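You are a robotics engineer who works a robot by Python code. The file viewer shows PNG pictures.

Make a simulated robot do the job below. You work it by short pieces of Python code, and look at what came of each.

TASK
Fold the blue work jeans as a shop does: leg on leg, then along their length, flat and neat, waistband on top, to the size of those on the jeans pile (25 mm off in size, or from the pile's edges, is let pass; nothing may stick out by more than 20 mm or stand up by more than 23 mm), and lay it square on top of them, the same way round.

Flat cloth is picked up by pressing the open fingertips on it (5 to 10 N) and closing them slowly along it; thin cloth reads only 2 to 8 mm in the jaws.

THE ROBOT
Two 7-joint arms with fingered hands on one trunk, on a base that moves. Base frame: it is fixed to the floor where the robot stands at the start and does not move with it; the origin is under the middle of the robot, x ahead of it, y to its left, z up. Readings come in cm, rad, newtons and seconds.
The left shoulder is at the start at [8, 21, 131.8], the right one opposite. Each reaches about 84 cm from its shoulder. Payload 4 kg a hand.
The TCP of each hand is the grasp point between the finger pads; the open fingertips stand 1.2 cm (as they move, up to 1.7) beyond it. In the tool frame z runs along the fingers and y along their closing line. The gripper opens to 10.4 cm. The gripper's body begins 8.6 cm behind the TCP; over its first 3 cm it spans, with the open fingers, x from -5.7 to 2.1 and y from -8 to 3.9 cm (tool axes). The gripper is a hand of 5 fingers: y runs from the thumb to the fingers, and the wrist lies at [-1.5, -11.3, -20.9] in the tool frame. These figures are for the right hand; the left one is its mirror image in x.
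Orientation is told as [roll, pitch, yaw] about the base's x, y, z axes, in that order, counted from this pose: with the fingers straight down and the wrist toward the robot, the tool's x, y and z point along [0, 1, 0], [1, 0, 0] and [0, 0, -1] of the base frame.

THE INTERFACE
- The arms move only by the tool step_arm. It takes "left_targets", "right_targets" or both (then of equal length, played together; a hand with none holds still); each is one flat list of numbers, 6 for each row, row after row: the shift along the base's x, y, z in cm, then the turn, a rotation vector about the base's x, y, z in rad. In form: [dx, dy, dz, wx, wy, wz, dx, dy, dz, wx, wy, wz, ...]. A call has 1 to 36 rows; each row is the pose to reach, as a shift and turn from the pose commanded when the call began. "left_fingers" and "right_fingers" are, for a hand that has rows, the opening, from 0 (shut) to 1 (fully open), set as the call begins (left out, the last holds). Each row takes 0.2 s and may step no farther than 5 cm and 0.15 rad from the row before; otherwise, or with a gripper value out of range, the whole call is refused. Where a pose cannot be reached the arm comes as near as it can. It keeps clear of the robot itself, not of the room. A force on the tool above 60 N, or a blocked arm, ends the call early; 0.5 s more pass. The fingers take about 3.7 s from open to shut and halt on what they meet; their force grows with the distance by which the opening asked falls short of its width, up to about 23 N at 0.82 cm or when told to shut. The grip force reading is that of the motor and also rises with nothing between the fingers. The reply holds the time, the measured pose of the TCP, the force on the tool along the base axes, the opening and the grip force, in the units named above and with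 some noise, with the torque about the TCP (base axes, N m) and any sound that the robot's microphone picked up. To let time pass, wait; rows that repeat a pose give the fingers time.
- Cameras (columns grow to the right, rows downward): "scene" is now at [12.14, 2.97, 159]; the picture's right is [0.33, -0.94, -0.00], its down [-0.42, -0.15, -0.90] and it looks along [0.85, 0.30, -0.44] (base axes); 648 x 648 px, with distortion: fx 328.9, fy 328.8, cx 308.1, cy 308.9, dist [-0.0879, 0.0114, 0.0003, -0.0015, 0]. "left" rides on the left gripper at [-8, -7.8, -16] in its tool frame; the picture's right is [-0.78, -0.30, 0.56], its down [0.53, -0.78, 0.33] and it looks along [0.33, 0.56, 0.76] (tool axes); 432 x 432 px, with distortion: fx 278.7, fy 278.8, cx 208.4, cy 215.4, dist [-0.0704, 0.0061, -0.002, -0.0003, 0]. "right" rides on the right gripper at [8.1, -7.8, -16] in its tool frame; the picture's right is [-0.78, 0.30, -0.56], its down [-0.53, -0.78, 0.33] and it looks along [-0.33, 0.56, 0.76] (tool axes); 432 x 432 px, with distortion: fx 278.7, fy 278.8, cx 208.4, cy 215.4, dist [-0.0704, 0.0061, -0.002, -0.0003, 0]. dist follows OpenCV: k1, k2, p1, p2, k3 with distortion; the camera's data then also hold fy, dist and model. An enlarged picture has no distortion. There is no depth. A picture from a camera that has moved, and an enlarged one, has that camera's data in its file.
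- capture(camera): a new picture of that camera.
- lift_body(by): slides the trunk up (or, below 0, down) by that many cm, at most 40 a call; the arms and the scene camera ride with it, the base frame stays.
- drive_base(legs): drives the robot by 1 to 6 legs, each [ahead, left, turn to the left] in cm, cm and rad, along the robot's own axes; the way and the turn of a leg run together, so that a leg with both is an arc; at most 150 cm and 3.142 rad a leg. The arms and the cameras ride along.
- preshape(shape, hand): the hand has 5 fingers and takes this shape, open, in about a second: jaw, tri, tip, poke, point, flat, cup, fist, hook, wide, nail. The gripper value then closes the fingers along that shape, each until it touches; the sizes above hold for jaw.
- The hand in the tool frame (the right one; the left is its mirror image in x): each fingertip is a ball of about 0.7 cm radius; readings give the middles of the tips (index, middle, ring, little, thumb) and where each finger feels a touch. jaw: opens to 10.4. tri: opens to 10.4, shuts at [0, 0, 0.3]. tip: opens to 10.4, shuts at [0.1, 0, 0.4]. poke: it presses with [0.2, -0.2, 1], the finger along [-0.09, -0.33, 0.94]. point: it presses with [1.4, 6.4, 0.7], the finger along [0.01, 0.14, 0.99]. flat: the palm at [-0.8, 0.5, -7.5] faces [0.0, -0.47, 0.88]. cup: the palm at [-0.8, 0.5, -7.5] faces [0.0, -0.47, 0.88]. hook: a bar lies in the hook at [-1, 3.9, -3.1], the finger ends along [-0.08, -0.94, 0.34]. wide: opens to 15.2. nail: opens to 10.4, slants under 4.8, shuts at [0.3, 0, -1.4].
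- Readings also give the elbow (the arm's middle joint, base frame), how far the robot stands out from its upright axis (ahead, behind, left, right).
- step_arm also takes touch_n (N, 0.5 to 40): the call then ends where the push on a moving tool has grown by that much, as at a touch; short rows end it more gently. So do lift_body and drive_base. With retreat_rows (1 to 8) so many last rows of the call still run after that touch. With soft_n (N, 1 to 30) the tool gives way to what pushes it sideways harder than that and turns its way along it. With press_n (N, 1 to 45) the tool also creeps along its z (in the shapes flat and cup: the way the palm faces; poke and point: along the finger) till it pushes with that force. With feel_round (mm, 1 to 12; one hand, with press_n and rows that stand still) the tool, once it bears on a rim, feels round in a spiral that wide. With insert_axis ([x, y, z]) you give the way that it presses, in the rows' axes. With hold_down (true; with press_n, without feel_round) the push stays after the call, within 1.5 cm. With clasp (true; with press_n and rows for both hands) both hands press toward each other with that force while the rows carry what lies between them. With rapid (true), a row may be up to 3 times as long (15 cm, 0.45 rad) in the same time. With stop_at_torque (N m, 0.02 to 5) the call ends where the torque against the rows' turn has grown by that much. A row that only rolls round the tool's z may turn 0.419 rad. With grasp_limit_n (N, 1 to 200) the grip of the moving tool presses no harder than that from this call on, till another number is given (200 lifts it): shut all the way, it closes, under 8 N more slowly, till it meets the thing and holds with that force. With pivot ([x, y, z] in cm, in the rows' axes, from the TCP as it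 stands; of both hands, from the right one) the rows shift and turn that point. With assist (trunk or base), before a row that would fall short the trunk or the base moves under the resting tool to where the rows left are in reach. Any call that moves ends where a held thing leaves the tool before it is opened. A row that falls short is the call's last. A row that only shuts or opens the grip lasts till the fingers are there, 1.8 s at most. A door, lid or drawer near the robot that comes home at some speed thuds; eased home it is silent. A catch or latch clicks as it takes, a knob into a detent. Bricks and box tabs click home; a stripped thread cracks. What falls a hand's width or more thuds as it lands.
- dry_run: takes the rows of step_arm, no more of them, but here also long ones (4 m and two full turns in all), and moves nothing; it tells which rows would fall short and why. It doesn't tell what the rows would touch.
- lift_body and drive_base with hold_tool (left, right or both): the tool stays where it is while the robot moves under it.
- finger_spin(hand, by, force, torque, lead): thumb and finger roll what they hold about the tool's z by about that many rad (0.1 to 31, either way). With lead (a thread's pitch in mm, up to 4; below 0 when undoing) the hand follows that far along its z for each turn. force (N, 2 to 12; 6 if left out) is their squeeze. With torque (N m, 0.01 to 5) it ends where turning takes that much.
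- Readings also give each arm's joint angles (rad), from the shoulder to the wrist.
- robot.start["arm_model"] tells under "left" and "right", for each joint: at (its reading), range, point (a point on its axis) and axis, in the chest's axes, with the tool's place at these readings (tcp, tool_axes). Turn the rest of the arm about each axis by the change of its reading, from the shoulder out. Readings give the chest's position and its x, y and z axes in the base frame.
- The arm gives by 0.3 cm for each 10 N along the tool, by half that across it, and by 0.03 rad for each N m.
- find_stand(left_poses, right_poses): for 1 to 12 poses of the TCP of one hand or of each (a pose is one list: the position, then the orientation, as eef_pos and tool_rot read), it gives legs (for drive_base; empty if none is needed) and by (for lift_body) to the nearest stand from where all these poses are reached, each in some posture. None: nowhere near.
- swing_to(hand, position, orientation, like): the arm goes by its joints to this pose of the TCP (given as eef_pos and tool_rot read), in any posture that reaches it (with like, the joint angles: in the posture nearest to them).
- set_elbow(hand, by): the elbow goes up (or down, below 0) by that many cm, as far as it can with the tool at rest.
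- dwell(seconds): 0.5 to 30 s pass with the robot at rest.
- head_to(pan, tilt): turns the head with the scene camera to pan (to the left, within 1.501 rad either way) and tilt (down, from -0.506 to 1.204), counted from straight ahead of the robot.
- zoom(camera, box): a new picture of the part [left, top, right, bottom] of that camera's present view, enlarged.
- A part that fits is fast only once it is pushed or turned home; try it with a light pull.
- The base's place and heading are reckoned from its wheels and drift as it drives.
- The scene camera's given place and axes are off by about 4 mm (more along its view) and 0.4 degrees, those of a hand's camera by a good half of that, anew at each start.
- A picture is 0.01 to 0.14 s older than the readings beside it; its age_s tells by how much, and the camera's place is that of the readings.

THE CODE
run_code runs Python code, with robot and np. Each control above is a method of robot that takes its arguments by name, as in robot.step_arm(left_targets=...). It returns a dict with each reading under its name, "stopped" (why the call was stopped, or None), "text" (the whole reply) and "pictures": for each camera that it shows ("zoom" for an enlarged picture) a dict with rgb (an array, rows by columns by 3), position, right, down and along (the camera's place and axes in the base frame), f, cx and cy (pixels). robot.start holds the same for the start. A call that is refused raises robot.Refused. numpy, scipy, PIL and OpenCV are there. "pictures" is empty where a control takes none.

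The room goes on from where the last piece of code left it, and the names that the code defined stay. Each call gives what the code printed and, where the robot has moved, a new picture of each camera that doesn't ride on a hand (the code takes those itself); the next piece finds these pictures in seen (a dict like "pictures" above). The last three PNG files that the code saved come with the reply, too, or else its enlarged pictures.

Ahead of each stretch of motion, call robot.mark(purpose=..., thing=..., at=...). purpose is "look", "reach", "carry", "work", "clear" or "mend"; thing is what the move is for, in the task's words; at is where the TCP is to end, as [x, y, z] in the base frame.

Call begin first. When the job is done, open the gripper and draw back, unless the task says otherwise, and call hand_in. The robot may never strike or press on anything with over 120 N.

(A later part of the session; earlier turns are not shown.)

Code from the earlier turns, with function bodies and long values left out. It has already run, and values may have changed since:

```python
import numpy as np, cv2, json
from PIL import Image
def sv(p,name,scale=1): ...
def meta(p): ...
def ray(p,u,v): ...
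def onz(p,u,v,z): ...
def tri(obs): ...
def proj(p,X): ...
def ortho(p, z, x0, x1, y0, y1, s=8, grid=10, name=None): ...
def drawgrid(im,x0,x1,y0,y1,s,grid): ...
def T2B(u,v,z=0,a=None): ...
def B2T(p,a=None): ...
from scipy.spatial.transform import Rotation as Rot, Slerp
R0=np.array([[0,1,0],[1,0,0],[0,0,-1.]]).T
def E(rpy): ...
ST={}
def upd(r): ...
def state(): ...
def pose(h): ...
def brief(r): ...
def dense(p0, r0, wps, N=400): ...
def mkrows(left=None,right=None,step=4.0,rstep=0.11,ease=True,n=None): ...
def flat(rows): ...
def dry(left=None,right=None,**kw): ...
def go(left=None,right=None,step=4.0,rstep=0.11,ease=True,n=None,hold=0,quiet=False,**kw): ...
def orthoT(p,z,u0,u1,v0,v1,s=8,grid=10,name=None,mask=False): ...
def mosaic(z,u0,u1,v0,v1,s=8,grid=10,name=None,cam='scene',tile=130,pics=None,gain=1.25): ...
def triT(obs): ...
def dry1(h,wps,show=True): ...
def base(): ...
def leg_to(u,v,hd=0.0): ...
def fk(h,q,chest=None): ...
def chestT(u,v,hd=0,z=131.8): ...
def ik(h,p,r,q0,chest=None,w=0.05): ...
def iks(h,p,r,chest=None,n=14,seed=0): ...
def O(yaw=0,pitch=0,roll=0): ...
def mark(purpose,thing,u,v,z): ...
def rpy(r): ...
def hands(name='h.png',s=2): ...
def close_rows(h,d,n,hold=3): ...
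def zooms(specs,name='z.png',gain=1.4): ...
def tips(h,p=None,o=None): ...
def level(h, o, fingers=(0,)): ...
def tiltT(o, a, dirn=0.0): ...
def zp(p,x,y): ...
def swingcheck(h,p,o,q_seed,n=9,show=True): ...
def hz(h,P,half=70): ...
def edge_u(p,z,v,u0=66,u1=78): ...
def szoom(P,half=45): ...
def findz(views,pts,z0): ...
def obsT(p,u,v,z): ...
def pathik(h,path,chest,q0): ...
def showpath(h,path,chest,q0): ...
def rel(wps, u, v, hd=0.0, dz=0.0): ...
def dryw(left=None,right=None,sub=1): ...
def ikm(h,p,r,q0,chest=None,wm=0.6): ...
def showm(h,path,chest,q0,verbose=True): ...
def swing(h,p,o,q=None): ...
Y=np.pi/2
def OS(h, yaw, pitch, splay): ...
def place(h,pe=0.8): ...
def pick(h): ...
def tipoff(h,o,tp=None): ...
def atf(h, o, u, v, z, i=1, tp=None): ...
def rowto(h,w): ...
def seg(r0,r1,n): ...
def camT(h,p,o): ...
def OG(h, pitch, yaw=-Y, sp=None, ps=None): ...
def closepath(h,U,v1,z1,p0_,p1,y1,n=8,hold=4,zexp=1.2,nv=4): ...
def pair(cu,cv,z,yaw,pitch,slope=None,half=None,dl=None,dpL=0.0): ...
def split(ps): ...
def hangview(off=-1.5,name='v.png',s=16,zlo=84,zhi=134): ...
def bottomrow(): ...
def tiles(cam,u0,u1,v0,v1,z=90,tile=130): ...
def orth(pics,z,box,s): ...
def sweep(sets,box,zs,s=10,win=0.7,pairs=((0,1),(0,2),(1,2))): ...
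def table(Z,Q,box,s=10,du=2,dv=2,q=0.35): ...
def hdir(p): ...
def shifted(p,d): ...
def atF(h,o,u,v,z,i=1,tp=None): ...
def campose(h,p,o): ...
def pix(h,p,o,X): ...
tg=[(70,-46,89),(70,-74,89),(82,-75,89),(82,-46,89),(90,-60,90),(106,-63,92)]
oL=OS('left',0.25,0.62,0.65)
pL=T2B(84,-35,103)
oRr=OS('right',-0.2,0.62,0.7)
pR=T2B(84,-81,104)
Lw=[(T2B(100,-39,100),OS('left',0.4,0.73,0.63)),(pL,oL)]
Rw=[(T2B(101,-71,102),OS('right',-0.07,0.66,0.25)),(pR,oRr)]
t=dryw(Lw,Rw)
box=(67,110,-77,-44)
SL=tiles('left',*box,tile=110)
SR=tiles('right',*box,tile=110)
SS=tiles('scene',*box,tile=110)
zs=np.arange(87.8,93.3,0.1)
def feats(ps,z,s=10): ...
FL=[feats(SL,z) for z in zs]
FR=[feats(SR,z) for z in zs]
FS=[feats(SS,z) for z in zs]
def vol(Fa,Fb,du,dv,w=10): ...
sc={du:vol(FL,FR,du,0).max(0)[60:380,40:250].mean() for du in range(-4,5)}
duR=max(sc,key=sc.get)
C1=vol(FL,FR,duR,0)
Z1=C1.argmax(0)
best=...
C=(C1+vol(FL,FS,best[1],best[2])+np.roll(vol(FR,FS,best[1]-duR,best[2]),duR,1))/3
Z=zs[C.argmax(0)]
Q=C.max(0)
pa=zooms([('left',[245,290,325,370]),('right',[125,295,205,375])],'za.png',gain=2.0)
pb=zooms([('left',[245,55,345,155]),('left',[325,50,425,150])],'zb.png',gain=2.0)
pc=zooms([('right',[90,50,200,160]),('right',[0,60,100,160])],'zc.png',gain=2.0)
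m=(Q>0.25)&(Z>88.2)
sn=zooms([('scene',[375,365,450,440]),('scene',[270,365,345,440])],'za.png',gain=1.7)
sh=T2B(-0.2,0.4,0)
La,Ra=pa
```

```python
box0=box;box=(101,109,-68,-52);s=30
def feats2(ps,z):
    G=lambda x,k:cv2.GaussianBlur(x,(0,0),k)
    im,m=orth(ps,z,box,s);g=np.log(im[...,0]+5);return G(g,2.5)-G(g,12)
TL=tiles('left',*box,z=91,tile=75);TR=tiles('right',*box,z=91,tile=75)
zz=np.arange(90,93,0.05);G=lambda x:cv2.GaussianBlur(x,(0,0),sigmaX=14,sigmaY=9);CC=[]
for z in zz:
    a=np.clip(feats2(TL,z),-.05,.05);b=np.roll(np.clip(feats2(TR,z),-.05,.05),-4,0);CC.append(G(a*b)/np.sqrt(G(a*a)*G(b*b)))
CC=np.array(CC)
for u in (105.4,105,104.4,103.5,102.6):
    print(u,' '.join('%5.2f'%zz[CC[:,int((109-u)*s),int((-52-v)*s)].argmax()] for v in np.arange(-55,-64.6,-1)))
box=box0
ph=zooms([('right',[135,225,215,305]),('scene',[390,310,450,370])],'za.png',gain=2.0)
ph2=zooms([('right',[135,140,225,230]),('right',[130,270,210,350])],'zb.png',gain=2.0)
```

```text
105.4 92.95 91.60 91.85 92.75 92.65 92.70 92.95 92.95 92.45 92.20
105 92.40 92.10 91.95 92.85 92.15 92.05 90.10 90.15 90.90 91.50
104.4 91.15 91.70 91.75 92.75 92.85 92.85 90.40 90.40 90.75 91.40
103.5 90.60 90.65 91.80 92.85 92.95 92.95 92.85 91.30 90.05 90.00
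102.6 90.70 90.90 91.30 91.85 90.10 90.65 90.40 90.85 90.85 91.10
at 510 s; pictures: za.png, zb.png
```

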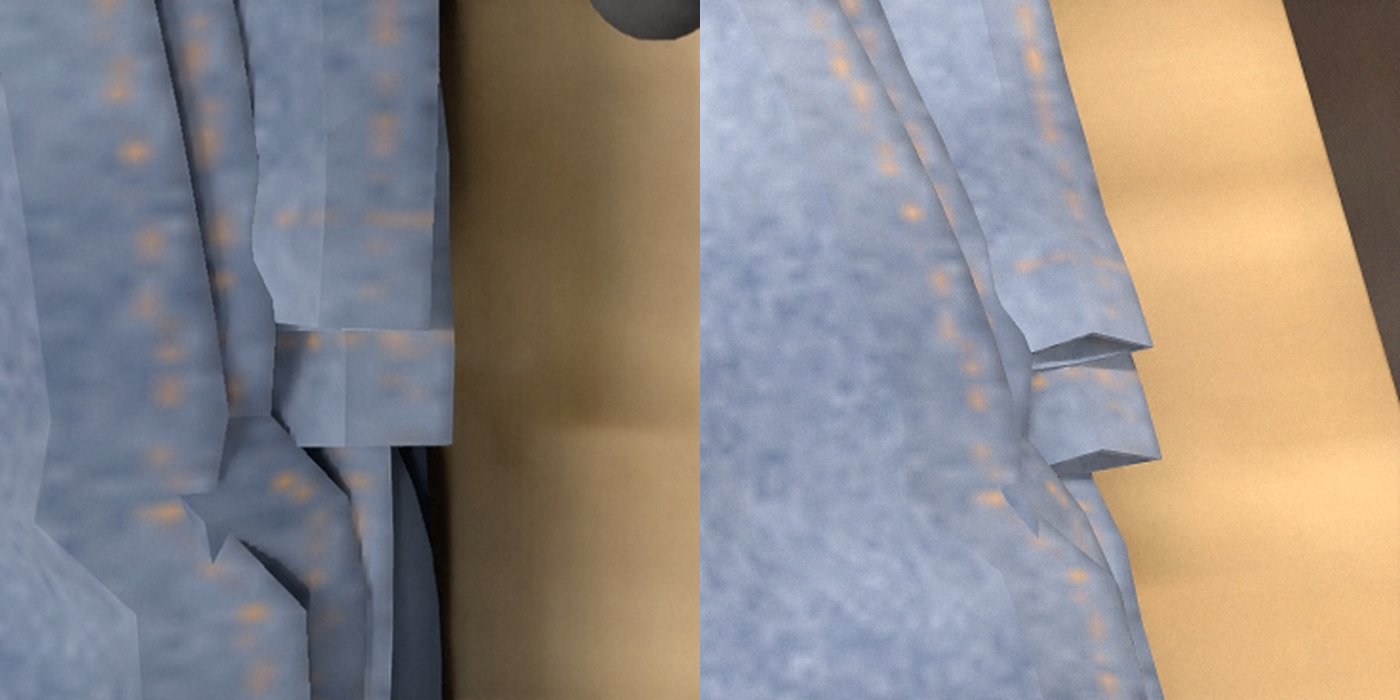

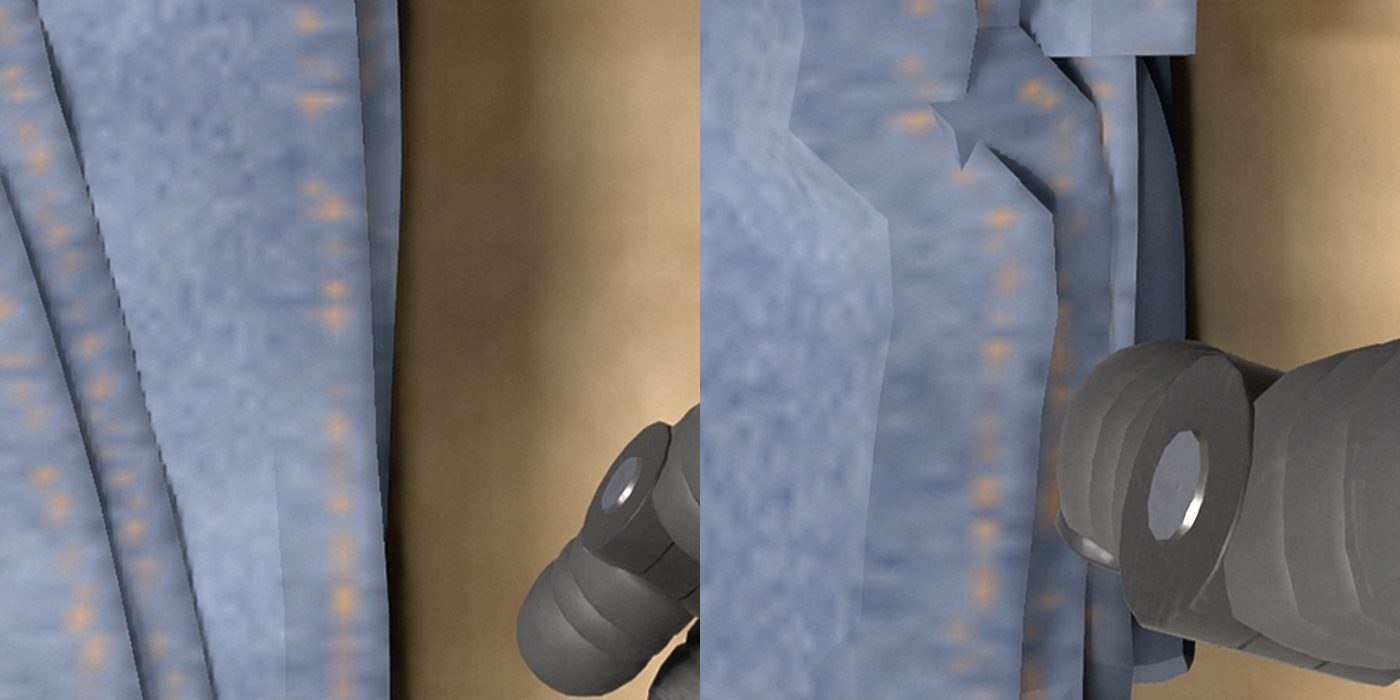

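```python
Sh=shifted(ph[1],sh)
for k,v in {'lower hem corner':[zp(ph[0],452,444),zp(Sh,461,459)],'upper hem corner':[zp(ph[0],430,329),zp(Sh,453,347)],'lower hem kink':[zp(ph[0],345,446),zp(Sh,402,450)],'upper hem kink':[zp(ph[0],322,328),zp(Sh,393,334)],'bottom edge':[zp(ph[0],392,500),zp(Sh,412,512)]}.items(): print(k,triT(v))
tp45=[[0.53,3.05,0.41],[-1.15,2.95,0.38],[-2.82,3.13,0.02],[-4.18,3.29,-1.15],[-0.01,-3.11,0.29]]
for yaw,pt,sp in [(-Y,1.0,0),(-Y,0.9,0),(-Y+0.15,0.95,0.0),(-Y+0.2,0.95,0.2),(-Y,1.1,0)]:
    o=OS('right',yaw,pt,sp)
    W=[atF('right',o,84,-83,90,tp=tp45),atF('right',o,83.7,-77,87.6,tp=tp45),atF('right',o,83.7,-74,89.4,tp=tp45),(T2B(84.7,-73.6,90.2),o),(T2B(76.7,-73,90.2),o),(T2B(76.7,-80,92),o)]
    print(yaw,pt,sp,'turn',round((o*pose('right')[1].inv()).magnitude(),2),dryw(right=W));print('   ',(tipoff('right',o,tp45)+B2T(W[1][0])).round(1).tolist(),camT('right',*W[0]).round(1))
```

```text
lower hem corner (array([ 80.28, -74.93,  87.99]), [0.01, 0.01])
upper hem corner (array([ 82.1 , -74.89,  88.98]), [0.0, 0.0])
lower hem kink (array([ 80.32, -73.56,  88.86]), [0.0, 0.0])
upper hem kink (array([ 82.18, -73.53,  89.83]), [0.01, 0.01])
bottom edge (array([ 79.4 , -73.91,  87.81]), [0.06, 0.06])
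-1.5707963267948966 1.0 0 turn 1.03 every row is in reach
    [[85.4, -77.0, 87.5], [83.7, -77.0, 87.6], [82.0, -77.4, 87.6], [80.7, -78.5, 88.1], [84.8, -73.8, 92.7]] [ 93.2 -91.  107.9]
-1.5707963267948966 0.9 0 turn 1.04 every row is in reach
    [[85.4, -77.0, 87.5], [83.7, -77.0, 87.6], [82.0, -77.4, 87.7], [80.7, -78.4, 88.3], [84.8, -73.3, 92.4]] [ 93.2 -89.1 108.6]
-1.4207963267948966 0.95 0.0 turn 0.91 every row is in reach
    [[85.4, -76.8, 87.5], [83.7, -77.0, 87.6], [82.1, -77.6, 87.7], [80.9, -78.9, 88.2], [84.3, -73.4, 92.6]] [ 94.1 -88.6 108.3]
-1.3707963267948966 0.95 0.2 turn 0.94 every row is in reach
    [[85.4, -77.0, 87.7], [83.7, -77.0, 87.6], [82.1, -77.5, 87.5], [80.7, -78.6, 87.8], [84.1, -73.6, 92.7]] [ 91.2 -90.  109.1]
-1.5707963267948966 1.1 0 turn 1.03 every row is in reach
    [[85.4, -77.0, 87.5], [83.7, -77.0, 87.6], [82.0, -77.4, 87.6], [80.7, -78.5, 88.0], [84.8, -74.3, 93.0]] [ 93.2 -92.7 107. ]
at 510 s; pictures: scene
```

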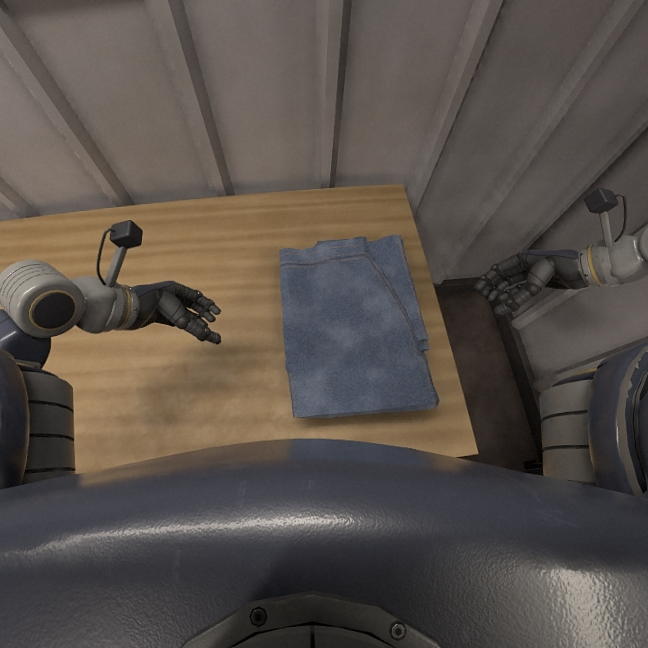

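```python
oH=O(-Y,1.0)
W=[(T2B(84.5,-82,96),Rot.from_rotvec((oH*pose('right')[1].inv()).as_rotvec()*0.65)*pose('right')[1]),atF('right',oH,83.7,-81,87.8,tp=tp45)]
print(dryw(right=W))
mark('reach','blue work jeans (hems)',*B2T(W[-1][0]))
r=go(right=W,step=3.0,rstep=0.11,right_fingers=0.45)
print(tips('right').round(2))
L,R=hands()
pq=zooms([('right',[70,170,270,370])],'za.png',gain=2.2)
```

```text
every row is in reach
t 512.8 stopped: None
  left T [ 83.98 -35.07 103.02] rot [-0.649, 0.62, 0.14] F [1.6, -0.2, 0.3] open 6.24 grip 0.1 elb [ 58.  -4. 113.]
  right T [ 84.81 -79.77  90.45] rot [-0.009, 1.004, -1.691] F [-0.9, -1.4, 1.1] open 4.7 grip 0.1 elb [ 55. -97. 120.]
  | right joints allow a turn about the tool's z of: [1.92, -2.967]
[[ 85.41 -81.12  87.63]
 [ 83.63 -81.02  87.74]
 [ 82.06 -81.43  87.88]
 [ 80.62 -82.67  88.28]
 [ 84.85 -77.79  93.05]]
at 513 s; pictures: scene, h.png, za.png
```

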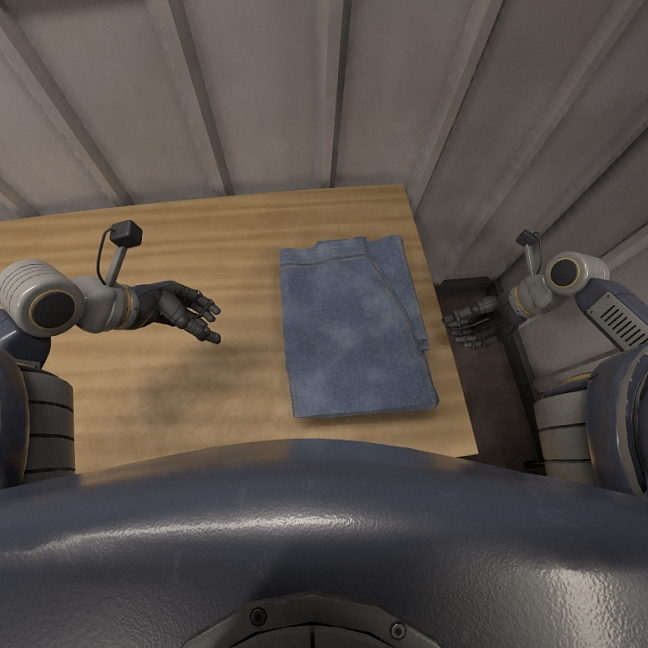

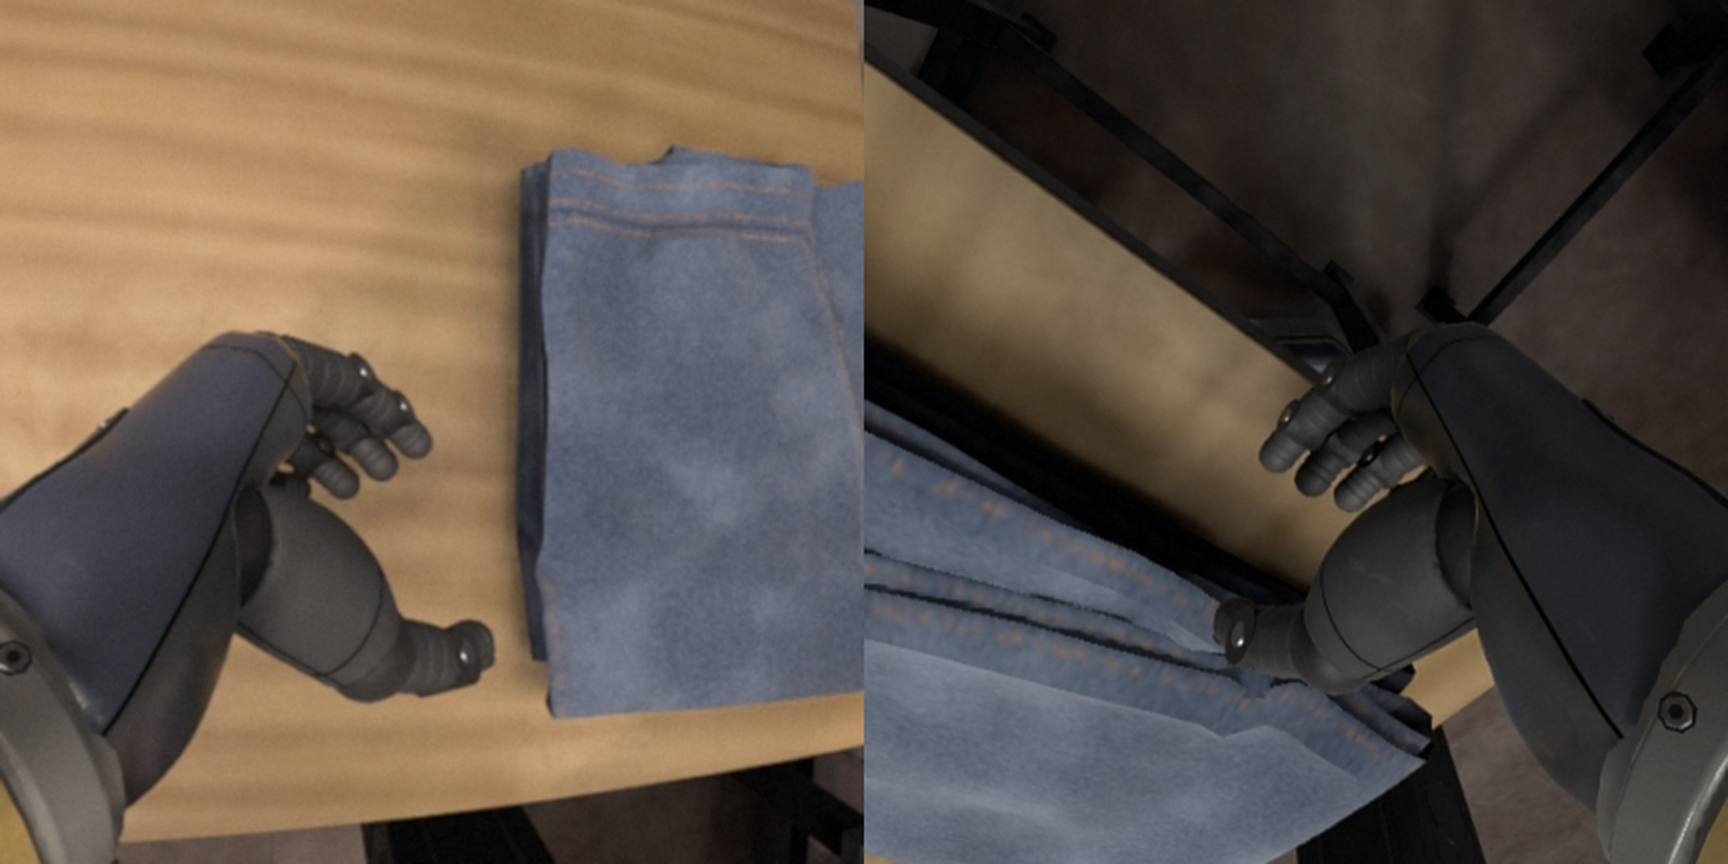

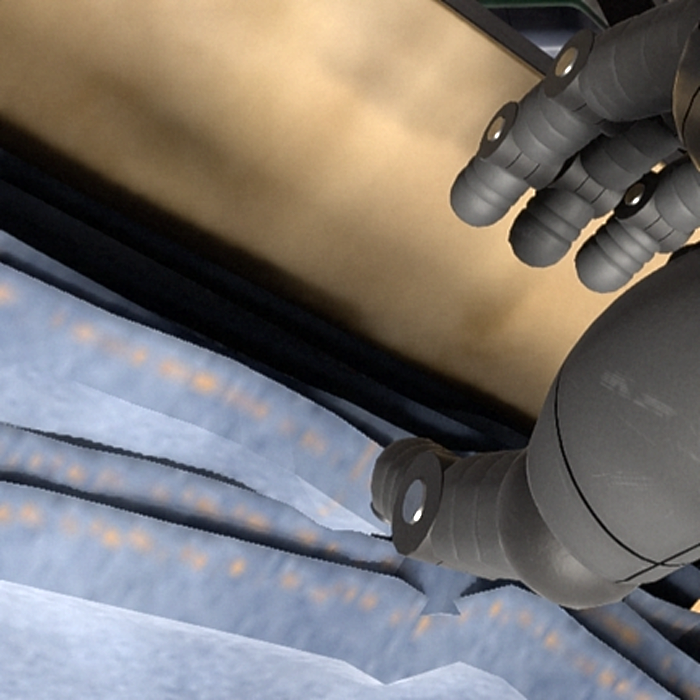

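```python
p=robot.zoom(camera='right',box=[0,170,220,390])['pictures']['zoom']
im=(np.clip(np.asarray(p['rgb'])/255.*2.2,0,1)**0.55*255).astype(np.uint8);k=900/im.shape[0]
im=cv2.resize(im,(900,900),interpolation=cv2.INTER_CUBIC)
for v,z,c in [(-74.9,88.0,(255,0,0)),(-74.0,87.5,(0,255,0)),(-74,85,(255,255,0))]:
    for u in range(80,100,2):
        a,b=proj(p,T2B(u,v,z)[None]);cv2.circle(im,(int(a[0]*k),int(b[0]*k)),2,c,-1)
        if z==88.0: cv2.putText(im,str(u),(int(a[0]*k)-12,int(b[0]*k)+18),0,0.45,c,1)
Image.fromarray(im).save('za.png')
```

```text
at 513 s; pictures: za.png
```

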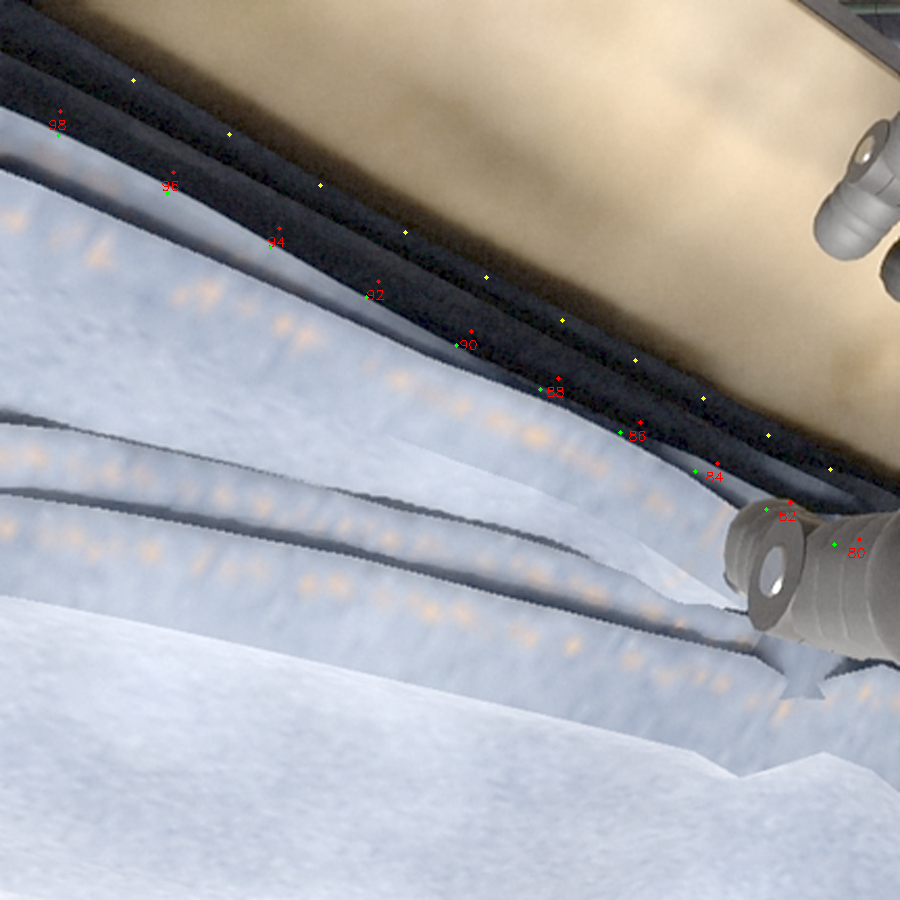

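```python
oH=O(-Y,1.1);UM=83.6
W=[atF('right',O(-Y,1.07),UM,-77.5,87.1),atF('right',oH,UM,-75.5,87.05)]
W2=[atF('right',oH,UM,v,z) for v,z in [(-75.15,87.5),(-74.85,88.1),(-74.55,88.7),(-74.1,89.15)]]
print(dryw(right=W+W2))
mark('reach','blue work jeans (hems)',*B2T(W2[-1][0]))
p0,o0=pose('right');rows=mkrows(None,W,1.6,0.05,False,5)['right_targets']
rows=np.vstack([rows,[np.r_[p-p0,(o*o0.inv()).as_rotvec()] for p,o in [W[-1]]+W2]])
r=upd(robot.step_arm(right_targets=rows.round(4).ravel().tolist()));brief(r)
print(tips('right').round(2),r.get('right_touch'))
pq=zooms([('right',[110,170,290,350]),('scene',[390,295,470,375])],'za.png',gain=2.2)
```

```text
every row is in reach
t 515.2 stopped: None
  left T [ 83.98 -35.06 103.02] rot [-0.649, 0.62, 0.14] F [1.6, -0.1, 0.3] open 6.24 grip 0.1 elb [ 58.  -4. 113.]
  right T [ 84.73 -73.12  92.07] rot [0.003, 1.093, -1.676] F [-3.7, -0.4, -1.9] open 4.7 grip 0.0 elb [ 56. -97. 119.]
  | right joints allow a turn about the tool's z of: [2.269, -0.873]
[[ 85.36 -74.21  89.14]
 [ 83.58 -74.13  89.26]
 [ 82.01 -74.56  89.35]
 [ 80.57 -75.83  89.62]
 [ 84.74 -71.37  94.84]] None
at 515 s; pictures: scene, za.png
```

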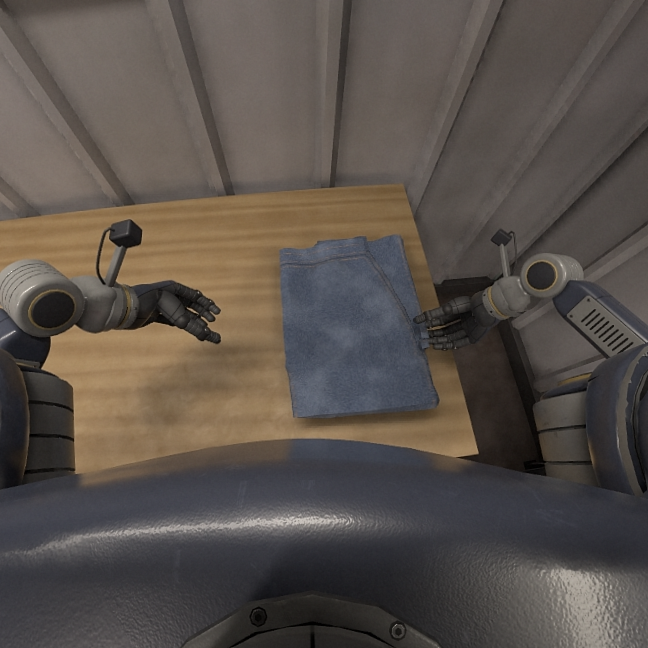

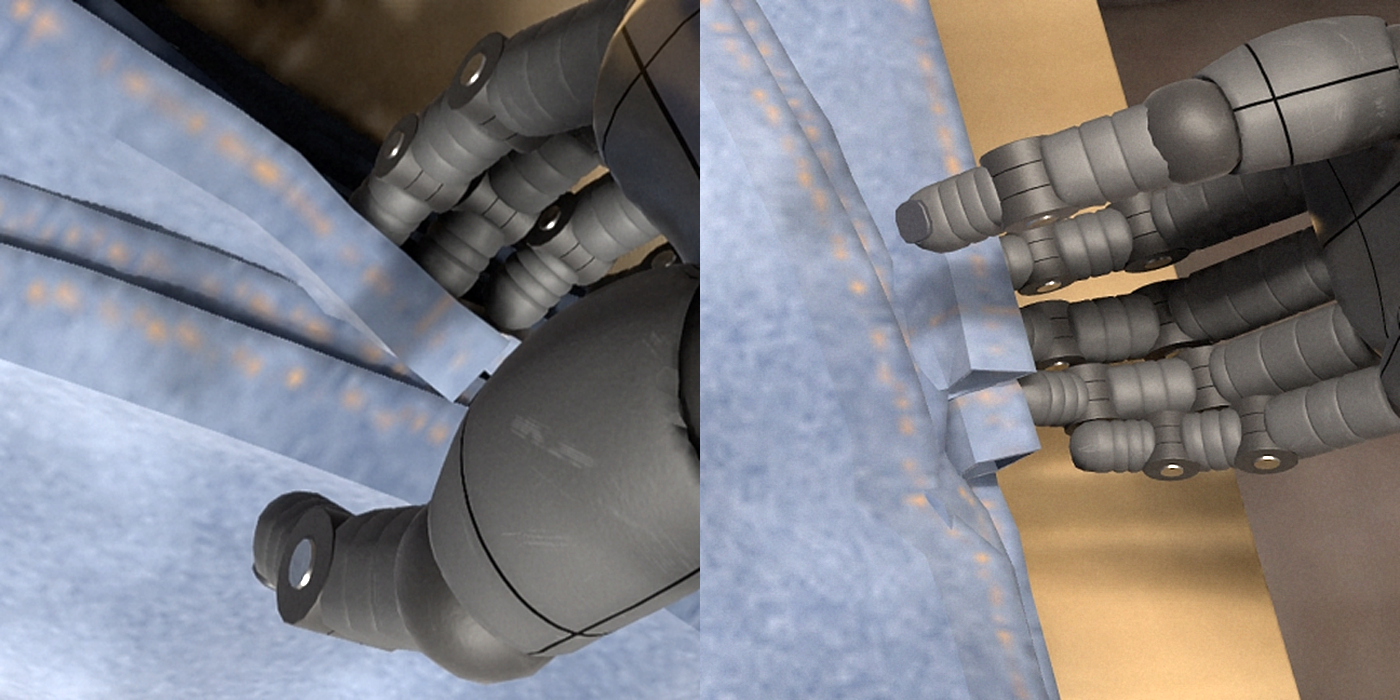

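```python
Sh=shifted(pq[1],sh)
for k,v in {'upper hem corner':[zp(pq[0],507,338),zp(Sh,336,371)],'upper hem kink':[zp(pq[0],452,400),zp(Sh,285,368)]}.items(): print(k,triT(v))
print('lower corner',[B2T(onz(*zp(Sh,340,450),z)).round(2).tolist() for z in (89.3,89.8,90.3)])
print('lower edge',[B2T(onz(*zp(pq[0],520,340),z)).round(2).tolist() for z in (89.3,89.8,90.3)])
print('edge at index',[B2T(onz(*zp(pq[0],385,235),z)).round(2).tolist() for z in (89.8,90.3,90.8)])
pq2=zooms([('right',[170,200,260,290]),('scene',[405,320,450,365])],'za.png',gain=2.6)
```

```text
upper hem corner (array([ 82.06, -74.38,  90.36]), [0.04, 0.04])
upper hem kink (array([ 82.13, -72.89,  90.96]), [0.04, 0.04])
lower corner [[80.46, -74.4, 89.3], [80.32, -74.19, 89.8], [80.19, -73.99, 90.3]]
lower edge [[81.07, -73.92, 89.3], [81.42, -74.21, 89.8], [81.76, -74.5, 90.3]]
edge at index [[85.25, -74.5, 89.8], [85.47, -74.78, 90.3], [85.7, -75.06, 90.8]]
at 515 s; pictures: za.png
```

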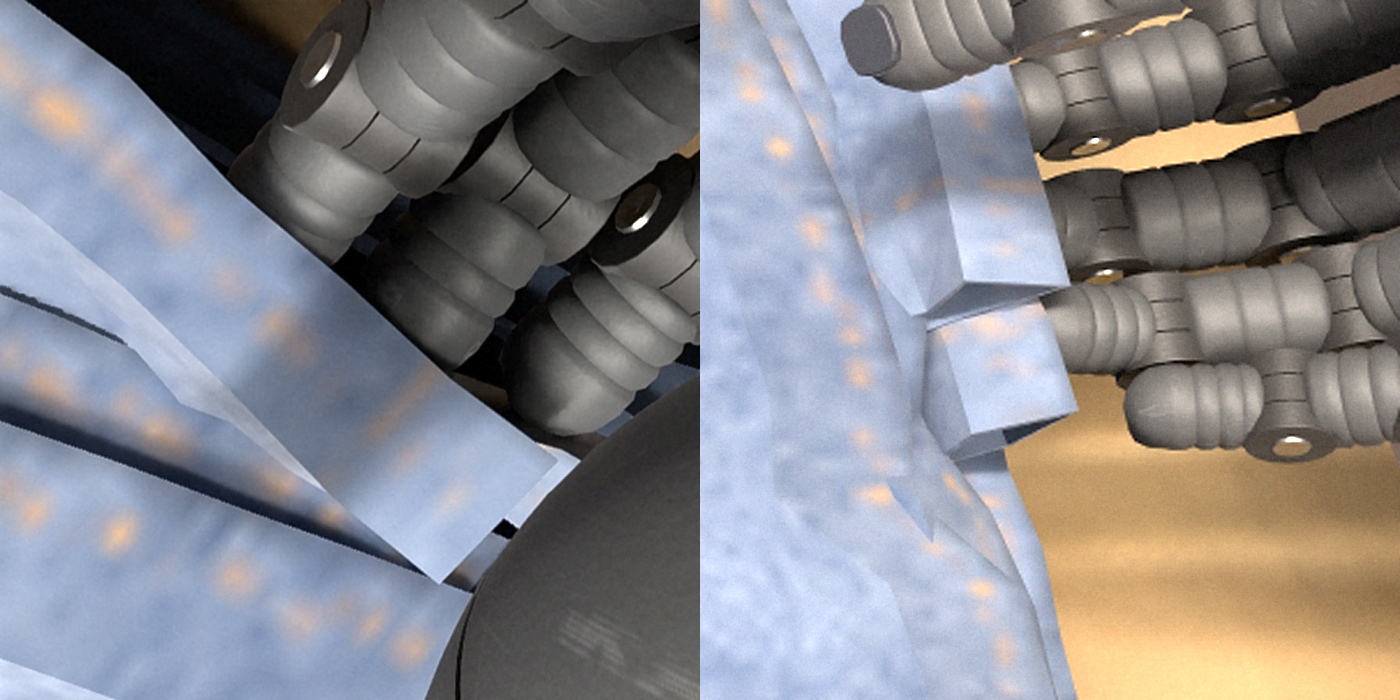

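```python
p0,o0=pose('right');t0=np.array(ST['right_fingertips'][1]);t1=np.array([t0[0],0.8,0.42]);f0=tips('right')[1]
f1=np.array([UM,-73.8,89.15]);rows=[];n=8
for k in range(1,n+1):
    s=k/n;d=B2T(oH.as_matrix()@R0@(t0+(t1-t0)*s));f=f0+(f1-f0)*min(1,k/5)
    rows.append(np.r_[T2B(*(f-d))-p0,(oH*o0.inv()).as_rotvec()])
rows=np.array(rows+[rows[-1]]*4);print(B2T(p0+rows[-1,:3]))
mark('reach','blue work jeans (hems)',*B2T(p0+rows[-1,:3]))
r=upd(robot.step_arm(right_targets=rows.round(4).ravel().tolist(),right_fingers=0.0,grasp_limit_n=10));brief(r)
print(tips('right').round(2),r.get('right_touch'))
pq=zooms([('right',[130,180,270,320]),('scene',[400,310,460,370])],'za.png',gain=2.4)
```

```text
[ 84.76       -73.81143019  90.05347626]
t 518.3 stopped: None
  left T [ 83.99 -35.07 103.02] rot [-0.649, 0.62, 0.14] F [1.6, -0.2, 0.2] open 6.24 grip 0.0 elb [ 58.  -4. 113.]
  right T [ 84.75 -73.75  90.04] rot [0.002, 1.103, -1.677] F [-1.5, 0.5, -0.7] open 0.0 grip 9.7 elb [ 56. -96. 118.]
  | right joints allow a turn about the tool's z of: [2.094, -0.873]
[[ 85.22 -73.54  89.35]
 [ 83.52 -73.35  89.67]
 [ 81.98 -73.74  90.04]
 [ 80.57 -74.93  90.48]
 [ 84.52 -72.9   90.58]] None
at 518 s; pictures: scene, za.png
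```

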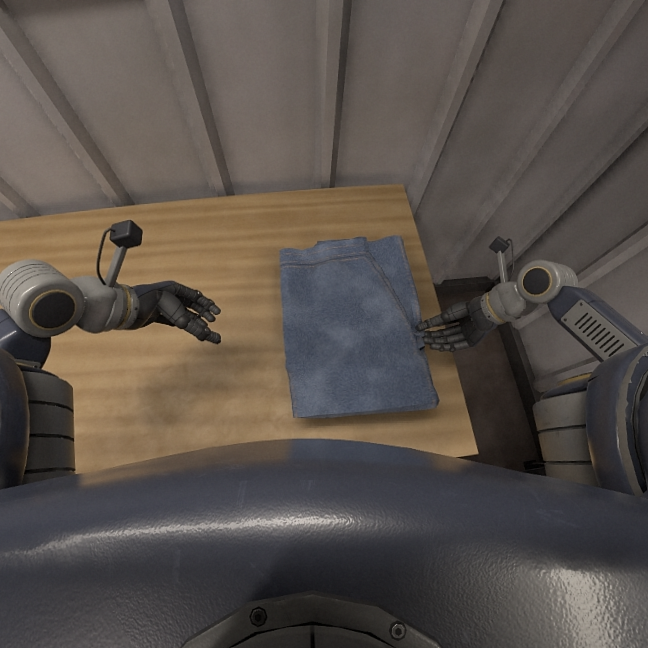

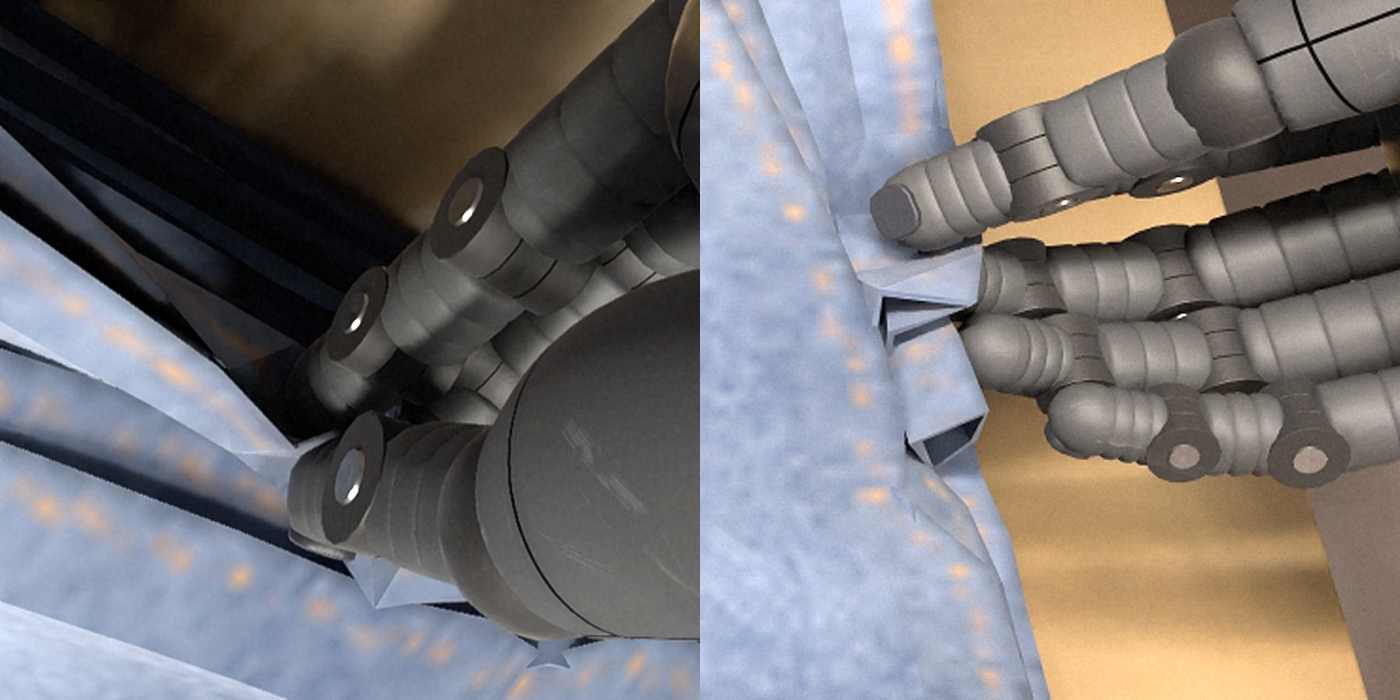

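```python
p0,o0=pose('right');p1=p0+T2B(-2,-0.8,0.1)
mark('work','blue work jeans (hems)',76.8,-74,90.1)
r=go(right=[(p1,oH)],n=5,hold=1)
pq=zooms([('right',[90,140,270,320]),('scene',[400,315,460,375])],'za.png',gain=2.4)
pics=mosaic(89,60,120,-85,-35,s=16,grid=5,name='m.png')
```

```text
t 519.6 stopped: None
  left T [ 83.99 -35.04 103.01] rot [-0.649, 0.621, 0.139] F [1.6, -0.2, 0.7] open 6.24 grip 0.0 elb [ 58.  -4. 113.]
  right T [ 82.75 -74.43  90.12] rot [0.002, 1.103, -1.677] F [0.6, 0.1, -1.0] open 0.0 grip 9.8 elb [ 54. -96. 119.]
  | right joints allow a turn about the tool's z of: [2.269, -0.873]
at 520 s; pictures: scene, za.png, m.png
```

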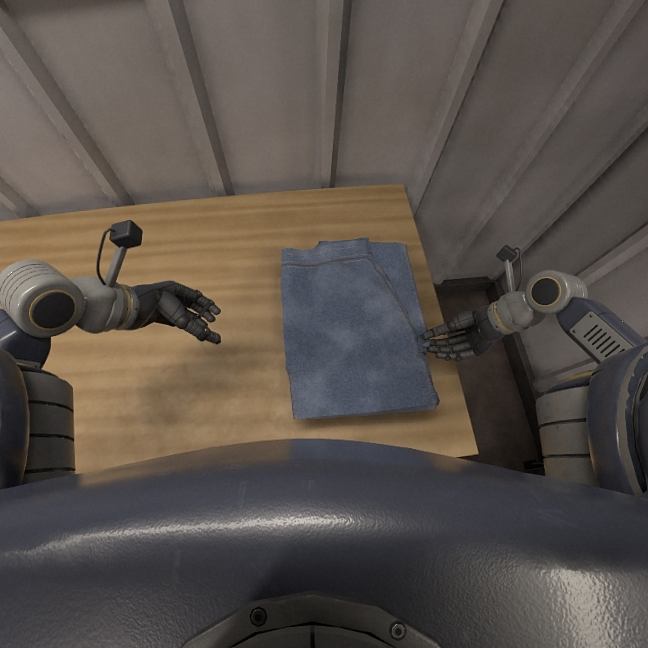

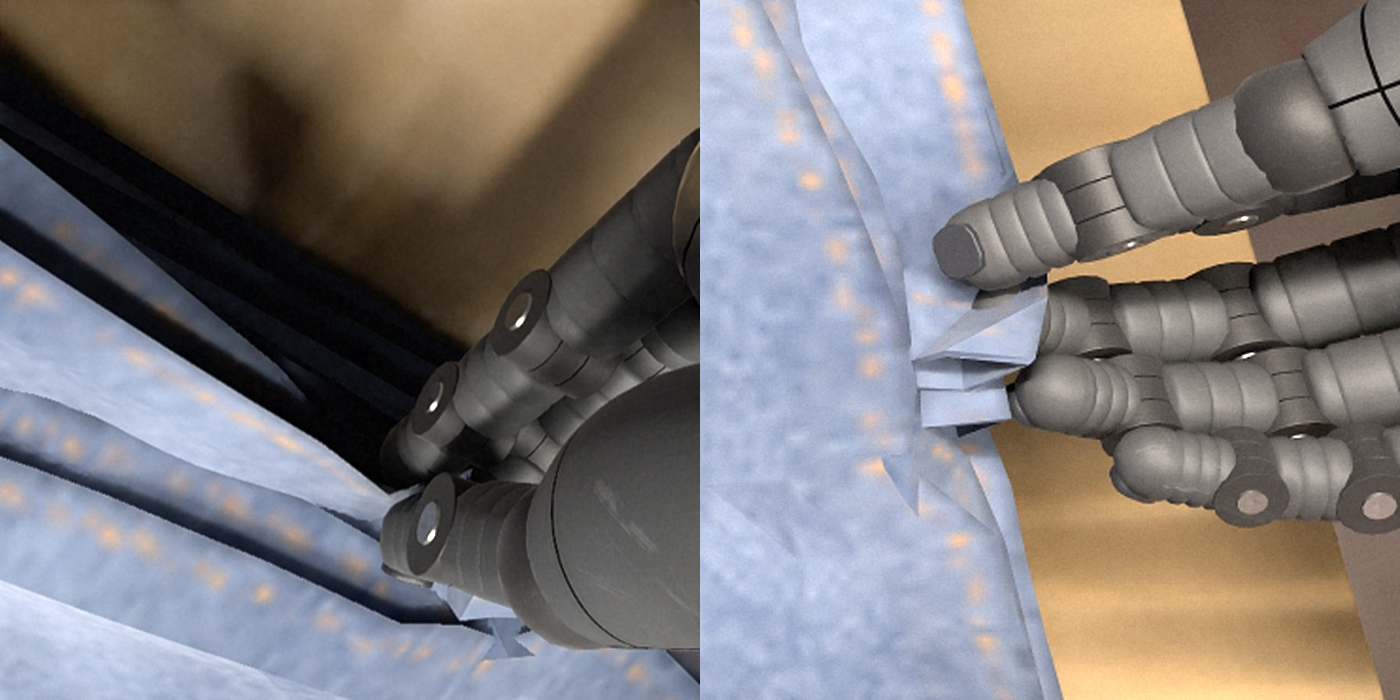

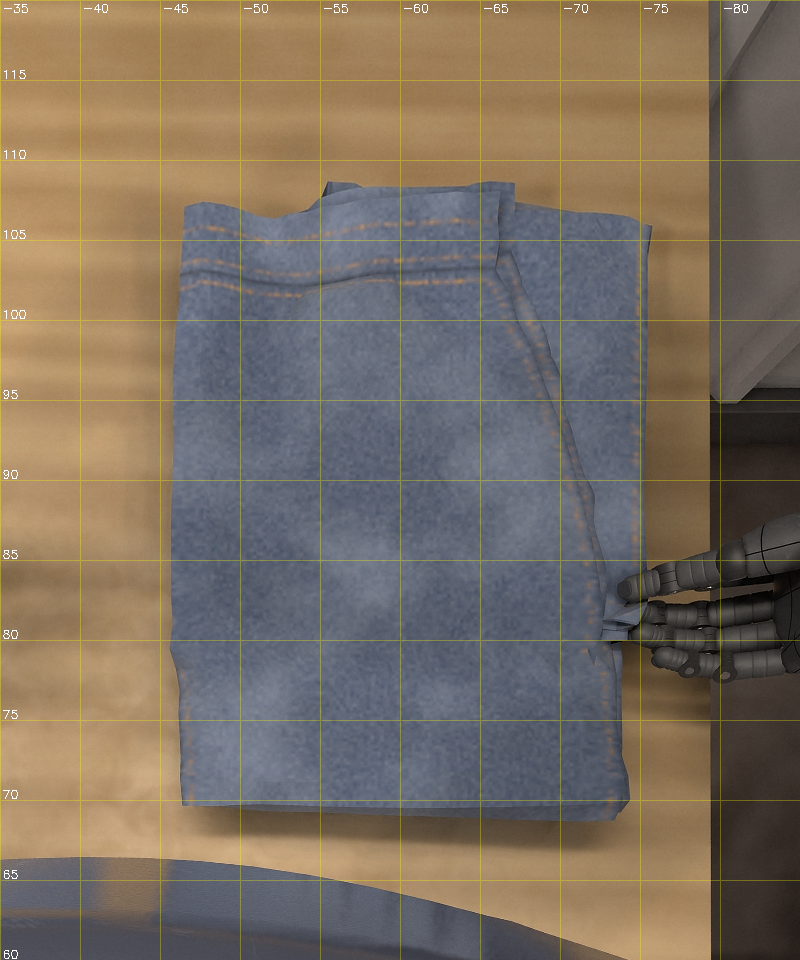

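```python
box=(90,110,-77,-44)
SL=tiles('left',*box,tile=110);SS=tiles('scene',*box,tile=110)
zs=np.arange(87.8,93.3,0.1)
FL=[feats(SL,z) for z in zs];FS=[feats(SS,z) for z in zs]
C=vol(FL,FS,2,-4);Z=zs[C.argmax(0)];Q=C.max(0);table(Z,Q,box,q=0.3,du=1)
pb=zooms([('left',[325,50,425,150]),('scene',[315,215,395,295])],'zb.png',gain=2.0)
```

```text
u\v   -46   -48   -50   -52   -54   -56   -58   -60   -62   -64   -66   -68   -70   -72   -74
  108     .     .     .     .     .     .     .     .     .     .     .     .     .     .     .
  107     .     .     .     .     .     .     .     .     .     .  89.3     .     .     .     .
  106     .     .     .  89.3     .  91.4  91.5  91.7  91.7  91.8     .  90.4     .     .     .
  105     .  90.2  89.7  89.5  91.3  91.4  91.5  91.7  92.0  91.8     .  90.4     .     .     .
  104     .  90.2  89.7  89.3  89.6  91.2  91.0  91.3  91.5  91.6     .  90.4  90.4     .     .
  103     .  90.2  89.5  89.3  89.6  90.5  91.0  91.0  91.3  91.2  90.2  90.4  90.3     .     .
  102  90.1  90.0  89.3  89.3  89.7  90.4  90.7  90.8  91.2  90.5  90.2  90.2  90.3     .     .
  101  89.9  89.8  89.1  89.1  89.8  90.4  90.6  90.4  90.2  90.5  90.1  90.0     .     .     .
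  100  89.7  89.6  89.0  89.1  90.0  90.5  90.6  90.3  90.2  90.4  90.1  89.8     .     .     .
   99  89.7  89.3  89.0  89.1  89.9  90.4  90.6  90.4  90.2  90.3  90.1  89.7  89.7     .     .
   98  89.5  89.2  88.9  89.1  89.8  90.3  90.5  90.4  90.3  90.2  90.1  89.6  89.5  89.0     .
   97  89.5  89.2  88.8  89.0  89.7  90.1  90.3  90.4  90.3  90.2  90.3  89.5  89.5     .     .
   96  89.6  89.3  88.9  88.9  89.5  90.0  90.2  90.4  90.3  90.2  90.3  89.6  89.6     .     .
   95     .  89.5  88.9  88.9  89.4  90.0  90.2  90.4  90.2  90.2  90.4     .  89.6     .     .
   94     .  89.5  88.9  88.9  89.4  90.0  90.2  90.3  90.2  90.2  90.4     .  89.6     .     .
   93     .  89.5  89.0  89.0  89.4  90.0  90.2  90.3  90.2  90.2  90.3     .  89.7     .     .
   92  89.9  89.5  89.1  89.0  89.5  90.0  90.2  90.3  90.2  90.2  90.3     .  89.7     .     .
at 520 s; pictures: zb.png
```

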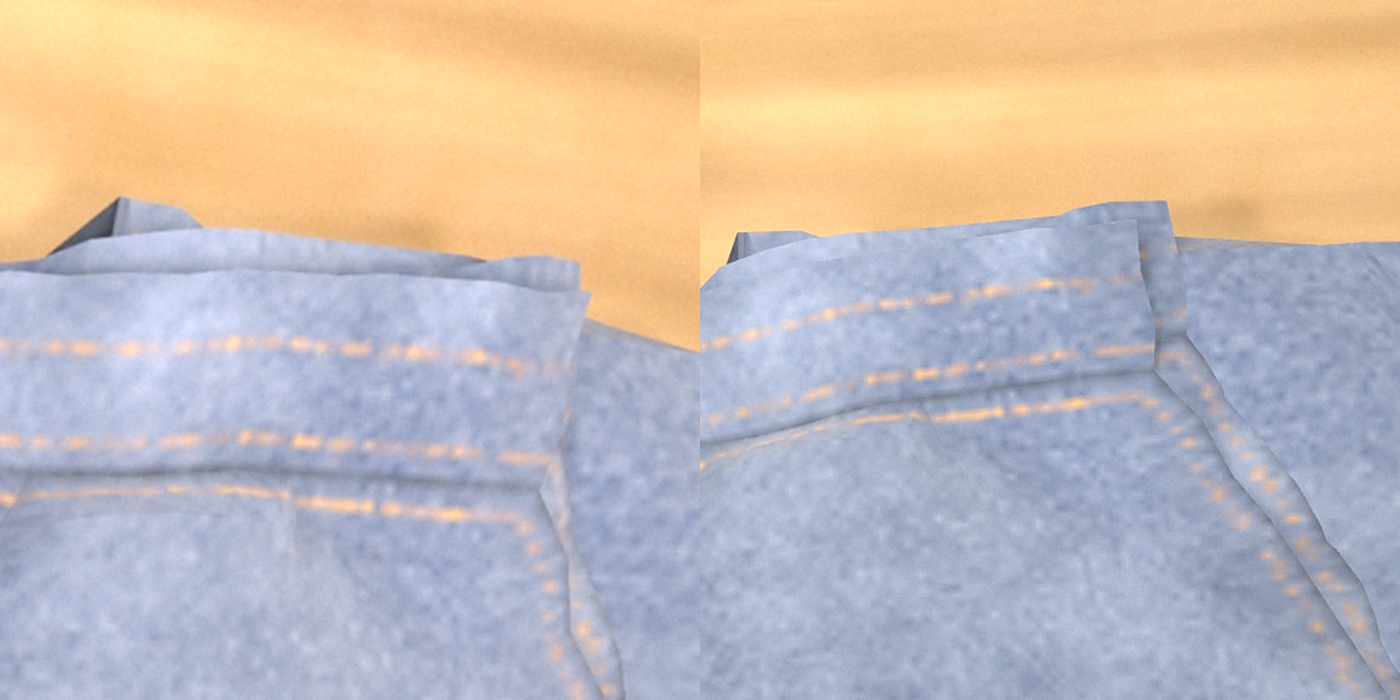

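```python
for yaw,pt,sp in [(0.25,0.62,0.65),(0.5,0.55,0.35),(0.8,0.5,0.2),(1.0,0.55,0.15),(0.3,0.5,0.3)]:
    o=OS('left',yaw,pt,sp);w=atF('left',o,88,-50,90.0,i=1)
    print(yaw,pt,sp,'turn',round((o*pose('left')[1].inv()).magnitude(),2),B2T(w[0]).round(1),(tipoff('left',o)+B2T(w[0])).round(1).tolist(),camT('left',*w).round(0),[pix('left',*w,X).tolist() for X in [(106,-63,92),(106,-55,90),(80,-73,90)]],dryw(left=[w]))
```

```text
0.25 0.62 0.65 turn 0.0 [ 85.6 -51.2  93. ] [[88.8, -51.1, 90.9], [88.0, -50.0, 90.0], [87.1, -48.5, 89.5], [87.0, -46.6, 89.2], [82.4, -52.2, 95.2]] [ 89. -47. 112.] [[353.0, 16.0], [253.0, 18.0], [433.0, 319.0]] every row is in reach
0.5 0.55 0.35 turn 0.27 [ 85.9 -52.2  92.6] [[88.9, -51.2, 90.6], [88.0, -50.0, 90.0], [86.9, -48.5, 89.9], [86.7, -46.7, 90.1], [82.7, -54.0, 94.6]] [ 89. -53. 112.] [[398.0, -6.0], [276.0, 9.0], [492.0, 372.0]] every row is in reach
0.8 0.5 0.2 turn 0.5 [ 86.5 -52.9  92.4] [[89.2, -51.1, 90.4], [88.0, -50.0, 90.0], [86.6, -48.7, 90.1], [86.0, -47.1, 90.6], [84.0, -55.6, 94.1]] [ 91. -55. 111.] [[476.0, 18.0], [331.0, 17.0], [481.0, 465.0]] every row is in reach
1.0 0.55 0.15 turn 0.63 [ 87.2 -53.1  92.5] [[89.4, -50.8, 90.3], [88.0, -50.0, 90.0], [86.4, -49.0, 90.2], [85.5, -47.5, 90.7], [85.3, -56.1, 94.4]] [ 93. -54. 111.] [[531.0, 65.0], [376.0, 32.0], [422.0, 491.0]] every row is in reach
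0.3 0.5 0.3 turn 0.35 [ 85.3 -51.8  92.5] [[88.6, -51.4, 90.5], [88.0, -50.0, 90.0], [87.3, -48.3, 90.0], [87.4, -46.5, 90.3], [81.8, -52.9, 94.2]] [ 88. -54. 112.] [[336.0, -45.0], [224.0, 1.0], [539.0, 308.0]] every row is in reach
at 520 s; pictures: scene
```

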